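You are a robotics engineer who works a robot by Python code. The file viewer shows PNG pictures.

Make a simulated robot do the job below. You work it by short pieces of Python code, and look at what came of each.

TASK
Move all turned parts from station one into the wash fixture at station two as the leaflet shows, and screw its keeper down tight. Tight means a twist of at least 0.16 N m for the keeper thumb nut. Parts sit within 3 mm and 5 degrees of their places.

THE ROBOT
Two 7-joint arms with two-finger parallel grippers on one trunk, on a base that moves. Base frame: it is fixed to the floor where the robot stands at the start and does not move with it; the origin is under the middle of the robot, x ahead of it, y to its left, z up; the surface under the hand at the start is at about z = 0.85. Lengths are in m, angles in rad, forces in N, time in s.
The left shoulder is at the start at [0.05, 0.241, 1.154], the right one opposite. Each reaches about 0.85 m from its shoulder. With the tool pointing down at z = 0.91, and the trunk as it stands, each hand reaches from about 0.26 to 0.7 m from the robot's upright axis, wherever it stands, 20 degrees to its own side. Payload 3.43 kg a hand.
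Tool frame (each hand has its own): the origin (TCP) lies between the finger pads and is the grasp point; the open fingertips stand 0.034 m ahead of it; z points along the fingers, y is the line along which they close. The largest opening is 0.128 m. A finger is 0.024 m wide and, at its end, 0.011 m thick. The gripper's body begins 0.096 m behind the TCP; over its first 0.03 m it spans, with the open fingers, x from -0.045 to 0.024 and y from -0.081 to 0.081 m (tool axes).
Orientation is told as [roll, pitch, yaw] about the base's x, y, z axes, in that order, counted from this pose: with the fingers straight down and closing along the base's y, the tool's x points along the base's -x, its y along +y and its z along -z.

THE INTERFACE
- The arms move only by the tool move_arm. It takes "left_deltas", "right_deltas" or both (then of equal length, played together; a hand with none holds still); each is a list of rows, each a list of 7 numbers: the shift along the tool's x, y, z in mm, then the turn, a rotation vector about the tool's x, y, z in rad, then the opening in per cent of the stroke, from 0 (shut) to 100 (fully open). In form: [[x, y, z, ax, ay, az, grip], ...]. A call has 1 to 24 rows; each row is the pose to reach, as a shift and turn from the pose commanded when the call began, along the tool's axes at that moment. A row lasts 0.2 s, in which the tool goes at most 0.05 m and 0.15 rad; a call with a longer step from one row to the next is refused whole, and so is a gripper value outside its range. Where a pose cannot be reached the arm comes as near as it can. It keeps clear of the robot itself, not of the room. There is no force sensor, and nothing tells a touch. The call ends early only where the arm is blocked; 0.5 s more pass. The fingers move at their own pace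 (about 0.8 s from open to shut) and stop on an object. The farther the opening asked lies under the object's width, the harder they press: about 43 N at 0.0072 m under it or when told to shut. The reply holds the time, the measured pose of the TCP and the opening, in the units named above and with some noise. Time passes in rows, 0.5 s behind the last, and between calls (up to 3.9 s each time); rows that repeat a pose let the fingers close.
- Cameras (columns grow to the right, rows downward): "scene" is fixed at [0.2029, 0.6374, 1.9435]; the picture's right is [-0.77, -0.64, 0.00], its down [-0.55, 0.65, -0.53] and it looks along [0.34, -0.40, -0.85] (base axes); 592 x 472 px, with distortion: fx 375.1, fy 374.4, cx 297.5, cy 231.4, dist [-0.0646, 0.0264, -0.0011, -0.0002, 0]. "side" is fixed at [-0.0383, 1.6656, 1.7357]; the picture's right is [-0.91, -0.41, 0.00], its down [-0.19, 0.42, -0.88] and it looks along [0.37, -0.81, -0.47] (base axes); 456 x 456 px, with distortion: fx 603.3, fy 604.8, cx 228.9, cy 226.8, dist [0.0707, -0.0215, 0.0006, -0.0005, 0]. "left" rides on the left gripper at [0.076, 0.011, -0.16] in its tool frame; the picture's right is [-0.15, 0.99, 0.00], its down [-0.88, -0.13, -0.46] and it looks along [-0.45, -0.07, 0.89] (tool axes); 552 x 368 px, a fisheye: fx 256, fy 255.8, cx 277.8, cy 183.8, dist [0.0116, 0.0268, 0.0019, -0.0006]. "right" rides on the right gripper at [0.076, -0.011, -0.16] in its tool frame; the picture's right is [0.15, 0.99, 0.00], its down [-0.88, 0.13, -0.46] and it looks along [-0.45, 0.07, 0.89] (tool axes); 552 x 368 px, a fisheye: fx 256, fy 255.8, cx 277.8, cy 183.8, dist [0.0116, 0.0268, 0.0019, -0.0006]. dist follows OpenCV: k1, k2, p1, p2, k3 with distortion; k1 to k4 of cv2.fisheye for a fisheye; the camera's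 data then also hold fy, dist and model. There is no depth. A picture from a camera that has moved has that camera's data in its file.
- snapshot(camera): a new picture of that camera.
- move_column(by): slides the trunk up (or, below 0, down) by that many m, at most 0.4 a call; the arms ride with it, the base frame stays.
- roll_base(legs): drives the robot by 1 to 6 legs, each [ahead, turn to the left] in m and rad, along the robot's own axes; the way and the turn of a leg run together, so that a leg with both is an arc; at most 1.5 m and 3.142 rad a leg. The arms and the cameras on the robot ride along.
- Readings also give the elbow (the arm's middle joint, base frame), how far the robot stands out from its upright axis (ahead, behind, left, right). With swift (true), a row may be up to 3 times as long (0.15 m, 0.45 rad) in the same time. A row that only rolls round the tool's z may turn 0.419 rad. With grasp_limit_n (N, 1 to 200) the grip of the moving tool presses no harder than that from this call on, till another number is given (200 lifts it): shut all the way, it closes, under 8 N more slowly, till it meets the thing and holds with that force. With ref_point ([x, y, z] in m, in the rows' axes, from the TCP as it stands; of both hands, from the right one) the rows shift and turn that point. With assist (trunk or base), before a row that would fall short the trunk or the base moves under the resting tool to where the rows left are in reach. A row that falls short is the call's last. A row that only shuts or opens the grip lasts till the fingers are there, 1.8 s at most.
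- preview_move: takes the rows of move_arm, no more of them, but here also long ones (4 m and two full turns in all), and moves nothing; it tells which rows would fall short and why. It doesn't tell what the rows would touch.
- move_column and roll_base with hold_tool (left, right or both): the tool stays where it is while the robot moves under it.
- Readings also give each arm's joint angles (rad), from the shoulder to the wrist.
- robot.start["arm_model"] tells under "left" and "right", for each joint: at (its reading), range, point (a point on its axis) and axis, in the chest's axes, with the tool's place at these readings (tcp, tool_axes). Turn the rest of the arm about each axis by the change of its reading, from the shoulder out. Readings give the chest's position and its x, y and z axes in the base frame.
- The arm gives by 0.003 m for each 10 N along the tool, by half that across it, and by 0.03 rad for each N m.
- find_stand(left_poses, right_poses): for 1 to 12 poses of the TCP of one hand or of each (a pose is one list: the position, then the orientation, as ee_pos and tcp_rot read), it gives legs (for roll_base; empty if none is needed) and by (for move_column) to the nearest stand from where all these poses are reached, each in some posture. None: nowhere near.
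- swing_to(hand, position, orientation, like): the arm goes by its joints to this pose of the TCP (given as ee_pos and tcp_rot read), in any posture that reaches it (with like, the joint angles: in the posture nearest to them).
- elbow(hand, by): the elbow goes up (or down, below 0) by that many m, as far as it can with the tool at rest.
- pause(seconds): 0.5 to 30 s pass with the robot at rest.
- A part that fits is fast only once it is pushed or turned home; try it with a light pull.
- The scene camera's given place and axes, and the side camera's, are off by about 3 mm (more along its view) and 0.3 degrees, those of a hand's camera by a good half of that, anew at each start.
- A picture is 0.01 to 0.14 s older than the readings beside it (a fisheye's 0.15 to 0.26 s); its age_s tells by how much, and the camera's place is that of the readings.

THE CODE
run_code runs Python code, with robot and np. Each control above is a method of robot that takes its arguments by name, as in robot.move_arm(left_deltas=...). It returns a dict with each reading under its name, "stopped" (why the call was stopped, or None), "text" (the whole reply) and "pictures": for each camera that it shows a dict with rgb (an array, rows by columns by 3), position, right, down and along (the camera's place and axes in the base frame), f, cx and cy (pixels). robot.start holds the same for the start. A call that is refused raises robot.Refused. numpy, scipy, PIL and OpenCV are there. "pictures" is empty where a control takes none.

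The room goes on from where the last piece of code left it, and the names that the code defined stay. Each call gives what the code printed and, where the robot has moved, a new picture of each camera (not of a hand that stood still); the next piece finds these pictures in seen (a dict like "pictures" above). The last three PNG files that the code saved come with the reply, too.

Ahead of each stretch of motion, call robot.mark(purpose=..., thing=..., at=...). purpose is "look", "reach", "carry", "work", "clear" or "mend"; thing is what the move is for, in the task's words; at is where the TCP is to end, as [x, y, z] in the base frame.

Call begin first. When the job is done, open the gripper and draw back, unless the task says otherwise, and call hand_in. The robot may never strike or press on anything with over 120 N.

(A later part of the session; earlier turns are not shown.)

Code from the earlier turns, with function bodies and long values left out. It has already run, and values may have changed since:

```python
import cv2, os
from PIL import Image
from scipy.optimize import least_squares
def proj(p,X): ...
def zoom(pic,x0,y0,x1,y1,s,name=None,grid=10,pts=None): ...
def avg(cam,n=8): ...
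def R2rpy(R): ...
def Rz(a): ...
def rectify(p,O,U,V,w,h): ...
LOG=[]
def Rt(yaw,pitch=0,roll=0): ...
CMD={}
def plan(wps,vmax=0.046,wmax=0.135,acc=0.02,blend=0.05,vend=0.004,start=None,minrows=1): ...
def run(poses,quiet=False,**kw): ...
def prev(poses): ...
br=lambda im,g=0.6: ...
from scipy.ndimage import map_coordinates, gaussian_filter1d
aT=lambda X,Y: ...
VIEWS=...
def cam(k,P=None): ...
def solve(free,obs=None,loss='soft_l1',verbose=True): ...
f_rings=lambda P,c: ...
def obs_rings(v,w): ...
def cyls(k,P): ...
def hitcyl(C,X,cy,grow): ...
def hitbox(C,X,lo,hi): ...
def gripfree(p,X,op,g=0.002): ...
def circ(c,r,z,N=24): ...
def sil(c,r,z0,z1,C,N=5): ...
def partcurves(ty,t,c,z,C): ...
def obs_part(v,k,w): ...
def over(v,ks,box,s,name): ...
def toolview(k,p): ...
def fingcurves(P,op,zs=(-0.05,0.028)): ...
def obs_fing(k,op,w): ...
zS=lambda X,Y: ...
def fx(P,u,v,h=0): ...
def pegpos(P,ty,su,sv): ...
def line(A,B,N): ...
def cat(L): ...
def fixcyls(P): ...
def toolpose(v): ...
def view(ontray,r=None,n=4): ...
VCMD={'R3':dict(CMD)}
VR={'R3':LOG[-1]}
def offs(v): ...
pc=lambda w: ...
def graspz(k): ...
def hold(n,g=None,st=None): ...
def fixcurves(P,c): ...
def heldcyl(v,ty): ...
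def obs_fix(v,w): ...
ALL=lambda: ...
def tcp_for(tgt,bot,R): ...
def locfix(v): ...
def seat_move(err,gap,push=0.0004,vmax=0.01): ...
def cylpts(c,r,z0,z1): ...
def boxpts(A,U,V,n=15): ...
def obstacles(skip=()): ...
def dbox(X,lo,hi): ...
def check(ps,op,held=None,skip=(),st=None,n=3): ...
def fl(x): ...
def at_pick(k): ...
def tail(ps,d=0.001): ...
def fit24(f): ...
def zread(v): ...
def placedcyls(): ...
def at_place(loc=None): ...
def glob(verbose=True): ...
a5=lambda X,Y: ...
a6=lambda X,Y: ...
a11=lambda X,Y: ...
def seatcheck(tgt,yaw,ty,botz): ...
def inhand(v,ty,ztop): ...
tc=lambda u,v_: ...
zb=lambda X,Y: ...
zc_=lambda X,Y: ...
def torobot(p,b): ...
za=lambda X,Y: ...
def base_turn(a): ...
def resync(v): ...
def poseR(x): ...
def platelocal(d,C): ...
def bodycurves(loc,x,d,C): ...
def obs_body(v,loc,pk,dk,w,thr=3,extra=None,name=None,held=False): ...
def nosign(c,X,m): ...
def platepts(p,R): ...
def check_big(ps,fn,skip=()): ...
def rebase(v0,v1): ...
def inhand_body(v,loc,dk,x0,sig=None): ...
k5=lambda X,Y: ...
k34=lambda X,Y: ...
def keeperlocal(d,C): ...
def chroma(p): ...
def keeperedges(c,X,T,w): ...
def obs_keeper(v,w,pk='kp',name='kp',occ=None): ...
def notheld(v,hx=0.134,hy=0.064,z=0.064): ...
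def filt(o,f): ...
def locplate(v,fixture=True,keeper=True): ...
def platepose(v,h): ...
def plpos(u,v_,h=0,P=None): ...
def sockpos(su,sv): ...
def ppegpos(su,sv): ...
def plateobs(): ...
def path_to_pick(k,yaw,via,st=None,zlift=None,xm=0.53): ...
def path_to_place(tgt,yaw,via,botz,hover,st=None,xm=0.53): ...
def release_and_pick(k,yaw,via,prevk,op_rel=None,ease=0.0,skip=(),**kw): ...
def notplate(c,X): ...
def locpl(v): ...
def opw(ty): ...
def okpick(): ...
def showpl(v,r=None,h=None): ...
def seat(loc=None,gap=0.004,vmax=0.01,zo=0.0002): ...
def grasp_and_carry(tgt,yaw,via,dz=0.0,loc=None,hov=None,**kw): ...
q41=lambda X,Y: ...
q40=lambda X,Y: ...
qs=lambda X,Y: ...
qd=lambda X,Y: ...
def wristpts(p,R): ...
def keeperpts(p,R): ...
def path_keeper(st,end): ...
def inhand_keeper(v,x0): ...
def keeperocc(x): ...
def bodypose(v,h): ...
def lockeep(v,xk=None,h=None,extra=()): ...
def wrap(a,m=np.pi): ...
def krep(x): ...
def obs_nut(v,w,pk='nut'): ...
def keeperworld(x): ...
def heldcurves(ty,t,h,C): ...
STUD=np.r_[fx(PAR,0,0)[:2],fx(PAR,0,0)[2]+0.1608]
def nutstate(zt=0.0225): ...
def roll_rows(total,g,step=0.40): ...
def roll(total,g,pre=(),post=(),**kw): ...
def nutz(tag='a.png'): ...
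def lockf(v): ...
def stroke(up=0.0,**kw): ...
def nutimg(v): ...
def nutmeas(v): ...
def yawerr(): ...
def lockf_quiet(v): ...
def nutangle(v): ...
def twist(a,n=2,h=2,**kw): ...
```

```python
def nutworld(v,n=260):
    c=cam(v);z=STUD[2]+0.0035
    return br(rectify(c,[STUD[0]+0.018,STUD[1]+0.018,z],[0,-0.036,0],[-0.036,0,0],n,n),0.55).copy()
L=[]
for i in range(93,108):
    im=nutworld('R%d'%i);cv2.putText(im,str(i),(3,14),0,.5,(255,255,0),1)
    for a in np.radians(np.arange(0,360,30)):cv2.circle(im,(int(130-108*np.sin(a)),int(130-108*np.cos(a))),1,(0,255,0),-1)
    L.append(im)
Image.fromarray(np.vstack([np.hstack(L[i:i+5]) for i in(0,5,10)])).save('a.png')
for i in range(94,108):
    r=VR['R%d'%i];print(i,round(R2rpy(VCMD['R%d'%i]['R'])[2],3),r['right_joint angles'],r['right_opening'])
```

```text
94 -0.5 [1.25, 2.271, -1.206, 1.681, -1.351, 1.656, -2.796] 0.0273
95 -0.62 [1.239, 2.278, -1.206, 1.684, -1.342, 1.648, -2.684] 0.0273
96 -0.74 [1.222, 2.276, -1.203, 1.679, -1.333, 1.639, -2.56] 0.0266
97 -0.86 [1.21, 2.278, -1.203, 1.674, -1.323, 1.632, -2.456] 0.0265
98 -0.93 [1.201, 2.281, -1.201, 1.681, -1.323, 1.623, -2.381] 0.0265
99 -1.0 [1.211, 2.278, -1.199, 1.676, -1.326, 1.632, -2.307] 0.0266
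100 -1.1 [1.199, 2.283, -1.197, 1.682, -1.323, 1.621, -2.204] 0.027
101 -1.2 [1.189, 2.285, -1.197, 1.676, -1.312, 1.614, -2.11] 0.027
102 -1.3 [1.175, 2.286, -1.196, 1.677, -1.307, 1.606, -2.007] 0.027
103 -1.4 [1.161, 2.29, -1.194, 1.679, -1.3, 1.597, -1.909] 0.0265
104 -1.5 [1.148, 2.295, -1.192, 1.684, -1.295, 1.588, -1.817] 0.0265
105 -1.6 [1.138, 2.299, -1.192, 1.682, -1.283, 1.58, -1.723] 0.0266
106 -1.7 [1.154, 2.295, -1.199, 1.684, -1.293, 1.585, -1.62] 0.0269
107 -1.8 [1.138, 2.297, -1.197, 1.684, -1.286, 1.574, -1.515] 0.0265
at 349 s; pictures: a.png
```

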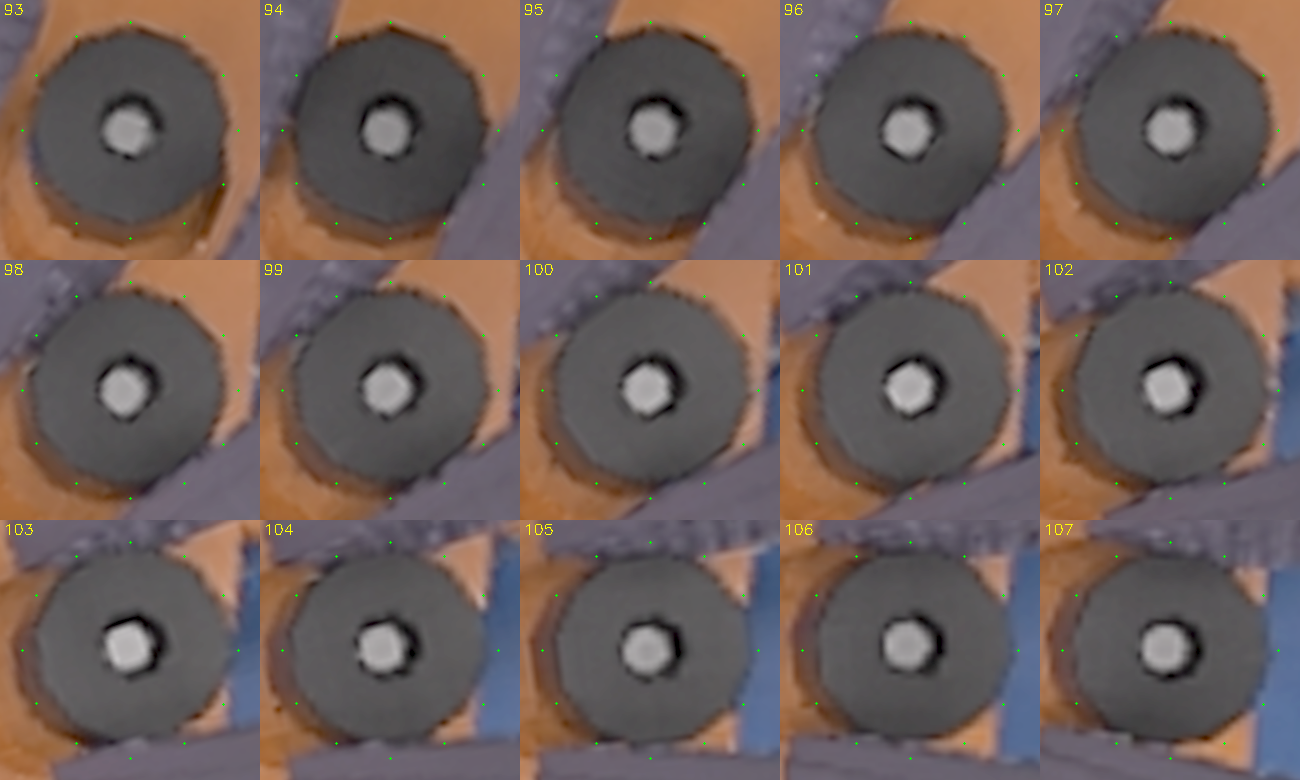

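```python
def nutangle2(v):
    c=cam(v);p,R=toolpose(v);yaw=R2rpy(R)[2];rr=np.arange(0.0115,0.0156,0.00005);im=VIEWS[v][0]['rgb'].astype(float);rows=[];y=[]
    for side,(a0,z) in enumerate([(yaw,STUD[2]+0.0035),(yaw+np.pi,STUD[2]+0.0035-0.012)]):
        for a in a0+np.radians(np.arange(-52,53,1.5)):
            uv=proj(c,np.c_[STUD[0]+rr*np.cos(a),STUD[1]+rr*np.sin(a),z+0*rr])
            pr=np.stack([map_coordinates(im[...,k],[uv[:,1],uv[:,0]],order=3) for k in range(3)],1)
            f=pr[:,0]-pr[:,2] if side else None
            g=np.gradient(gaussian_filter1d(f,5)) if side else np.linalg.norm(np.gradient(gaussian_filter1d(pr,5,axis=0),axis=0),axis=1)
            k=g.argmax()
            if k in(0,len(rr)-1):continue
            b=[1,np.cos(a),np.sin(a)];rows.append((b+[0,0,0] if side==0 else [0,0,0]+b)+[np.cos(12*a),np.sin(12*a)]);y.append(rr[k]*1000)
    M=np.array(rows);y=np.array(y);k=least_squares(lambda k:M@k-y,np.linalg.lstsq(M,y,rcond=None)[0],loss='soft_l1',f_scale=0.15).x
    return round(float((np.degrees(np.arctan2(k[7],k[6])/12)-8)%30-22),1),round(float(np.hypot(k[6],k[7])),2)
for i in range(92,108):print(i,nutangle2('R%d'%i),end='; ')
```

```text
92 (1.4, 0.19); 93 (1.5, 0.13); 94 (-0.7, 0.14); 95 (0.3, 0.12); 96 (1.2, 0.17); 97 (-2.7, 0.1); 98 (-4.2, 0.13); 99 (-7.3, 0.1); 100 (-10.0, 0.07); 101 (-9.0, 0.17); 102 (-14.4, 0.04); 103 (-11.8, 0.1); 104 (-6.6, 0.12); 105 (-5.2, 0.13); 106 (-3.3, 0.06); 107 (-7.3, 0.18);
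at 349 s; pictures: none, as the robot has not moved
```

```python
p0=CMD['p'].copy();R0=CMD['R'].copy()
ps0=hold(1,pc(0.06))
st=(p0,R0,pc(0.06))
ps1=tail(plan([(p0+[0,0,0.065],R0,100),(np.array([0.44,-0.17,1.16]),Rt(-1.2),100)],start=st))
print(len(ps1))
for q in ps1: print(np.round(q[0],3),q[2])
check(ps1,0.128,skip=['khub'],st=st,n=5)
check(ps1[:3],0.06,skip=['khub'],st=st,n=5)
r=prev(ps0+ps1)
print(LOG[-1]['text'])
```

```text
9
[ 0.433 -0.352  1.082] 100.0
[ 0.433 -0.345  1.117] 100.0
[ 0.434 -0.317  1.136] 100.0
[ 0.436 -0.277  1.143] 100.0
[ 0.437 -0.236  1.15 ] 100.0
[ 0.439 -0.202  1.155] 100.0
[ 0.44  -0.18   1.158] 100.0
[ 0.44  -0.171  1.16 ] 100.0
[ 0.44 -0.17  1.16] 100.0
clear: [(('finger', 'keeper'), 32), (('finger', 'P3'), 53), (('finger', 'P1'), 53), (('finger', 'post'), 54), (('finger', 'hub'), 59)]
clear: [(('finger', 'post'), 24), (('finger', 'keeper'), 32), (('finger', 'hub'), 39), (('finger', 'P1'), 49), (('finger', 'P3'), 50)]
10 rows; every row is in reach
time_s: 348.6
left_ee_pos: [0.2435, 0.5436, 1.334]
left_tcp_rot: [-0.001, -0.002, 0.392]
left_opening: 0.1281
left_joint angles: [0.03, 2.552, 0.681, 1.689, -0.445, 1.845, -2.485]
left_elbow: [-0.0335, 0.6079, 1.471]
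right_ee_pos: [0.4296, -0.3505, 1.0652]
right_tcp_rot: [0.002, -0.001, -1.798]
right_opening: 0.0265
right_joint angles: [1.138, 2.297, -1.197, 1.684, -1.286, 1.574, -1.515]
right_elbow: [0.1376, -0.2815, 1.2924]
right joints allow a turn about the tool's z of: [5.061, -1.396]
trunk travel left (down, up): [-0.377, 0.024]
robot x, y, heading: [0.0619, 0.2139, 0.385]
stands out: [0.336, 0.28, 0.478, 0.718]
chest position: [0.0648, 0.2143, 1.2065]
chest axes: [[0.9256, 0.3786, 0.0], [-0.3786, 0.9256, -0.0002], [-0.0001, 0.0002, 1.0]]
at 349 s; pictures: scene, side
```

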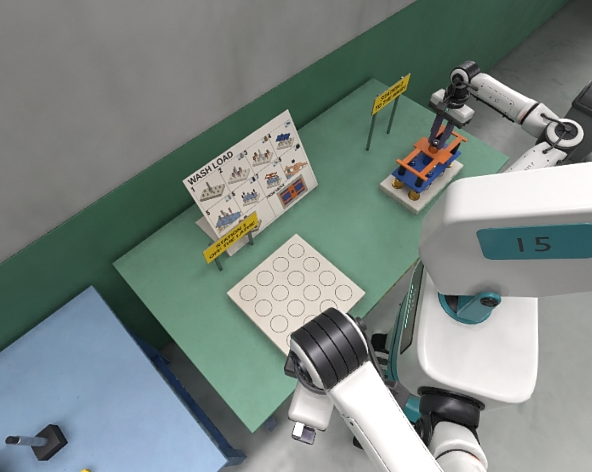

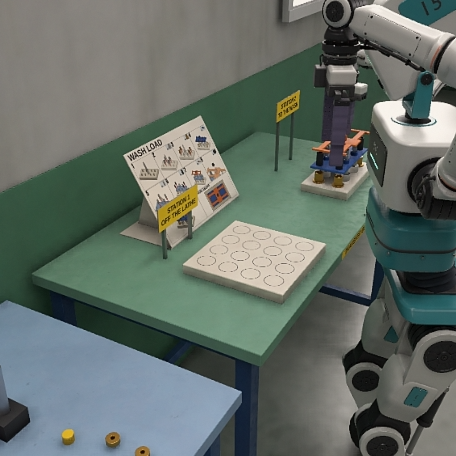

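```python
robot.mark(purpose='clear',thing='keeper thumb nut',at=[0.44,-0.17,1.16])
r=run(ps0+ps1)
```

```text
t 351.7 stopped None pos [0.4349, -0.1699, 1.1608] rot [0.005, 0.002, -1.204] open 0.1276
  q [0.974, 2.25, -0.621, 2.051, -1.025, 1.777, -1.513] elbow [0.1646, -0.2755, 1.3228] base [0.0619, 0.2139, 0.387] chest [0.0649, 0.214, 1.2065]
at 352 s; pictures: scene, right, side
```

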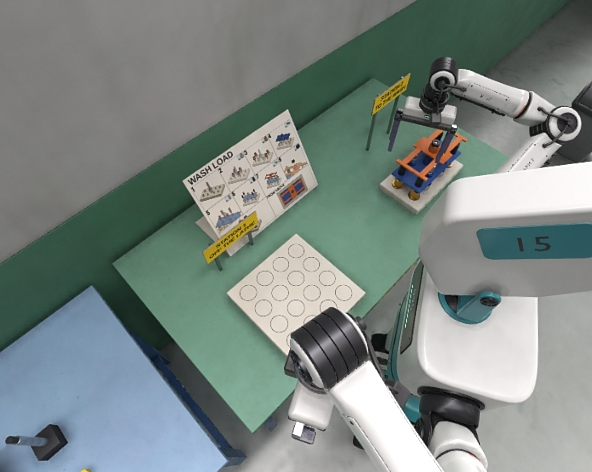

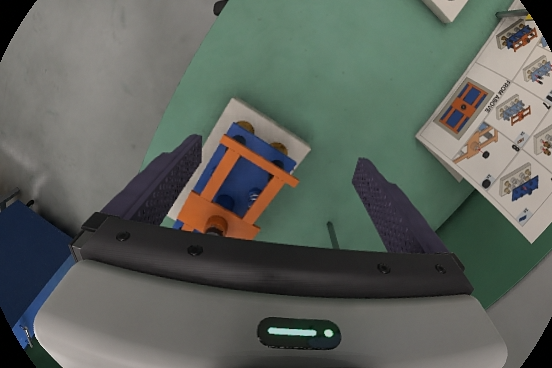

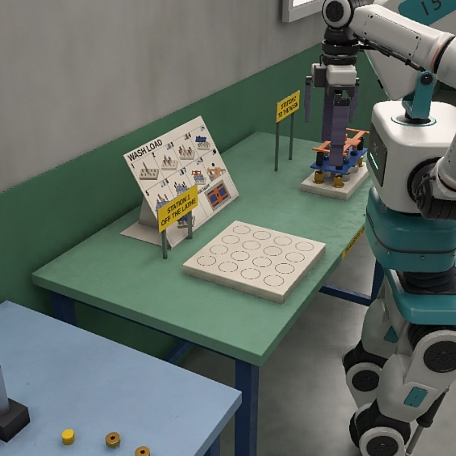

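```python
zoom(avg('scene'),370,110,480,220,8,'a.png')
zoom(avg('side'),290,110,380,210,8,'b.png')
zoom(avg('right'),160,90,320,250,6,'c.png')
```

```text
at 352 s; pictures: a.png, b.png, c.png
```

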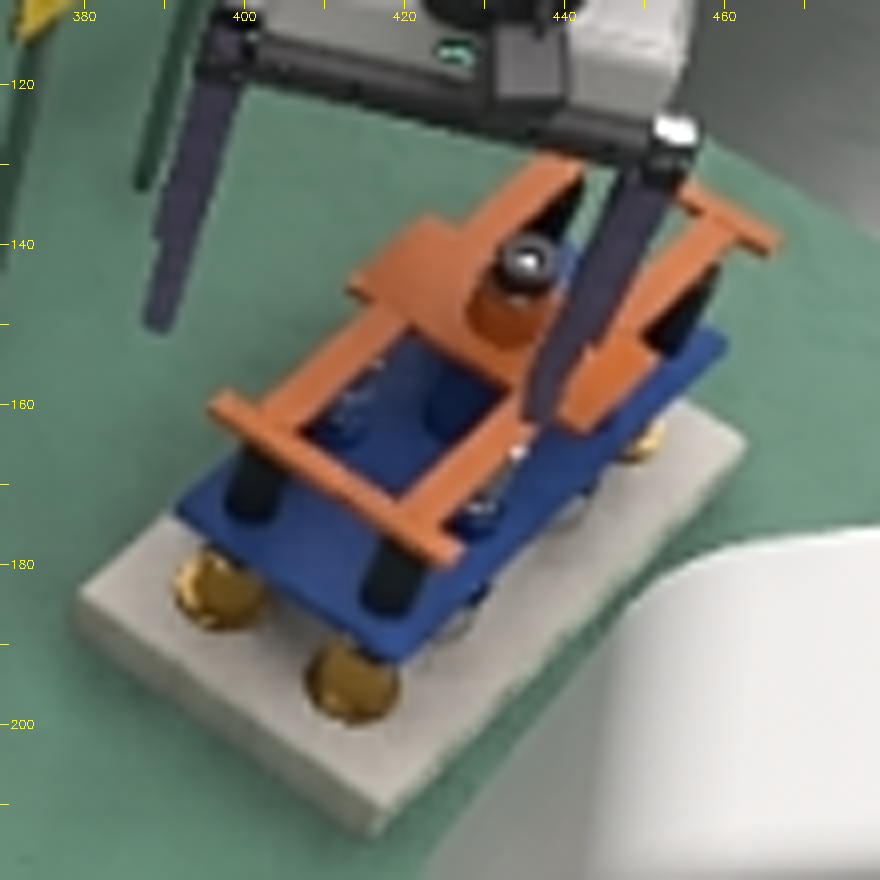

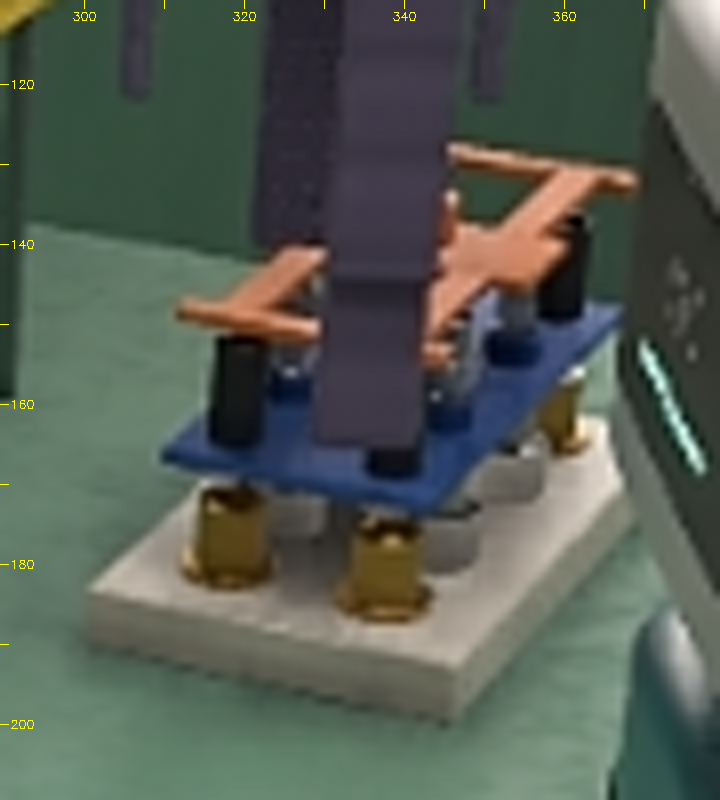

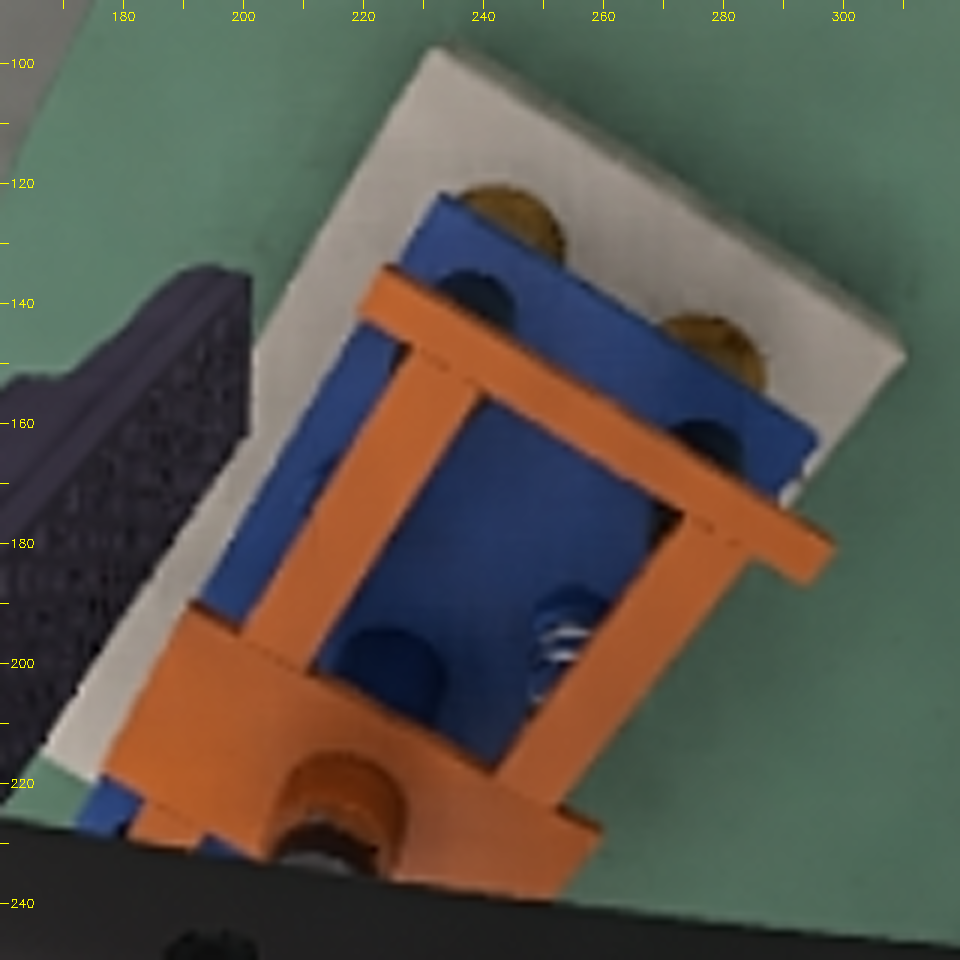

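```python
try:
    v=view(); out=lockf(v)
except Exception as e:
    print('err',repr(e))
```

```text
err TypeError("view() missing 1 required positional argument: 'ontray'")
at 352 s; pictures: none, as the robot has not moved
```

```python
try:
    v=view([]); out=lockf(v)
except Exception as e:
    print('err',repr(e))
```

```text
plate [ 0.7  0.7 64.2] [-0.    0.02 -0.19] {'kfR108': (76, 0.29), 'pfR108': (40, 0.22), 'fixR108': (39, 0.13)}
keeper [  0.6   0.1 127.9] [-0.08 -0.11  0.02]
at 352 s; pictures: none, as the robot has not moved
```

Request:
hand_in()

```text
Handed in.
```

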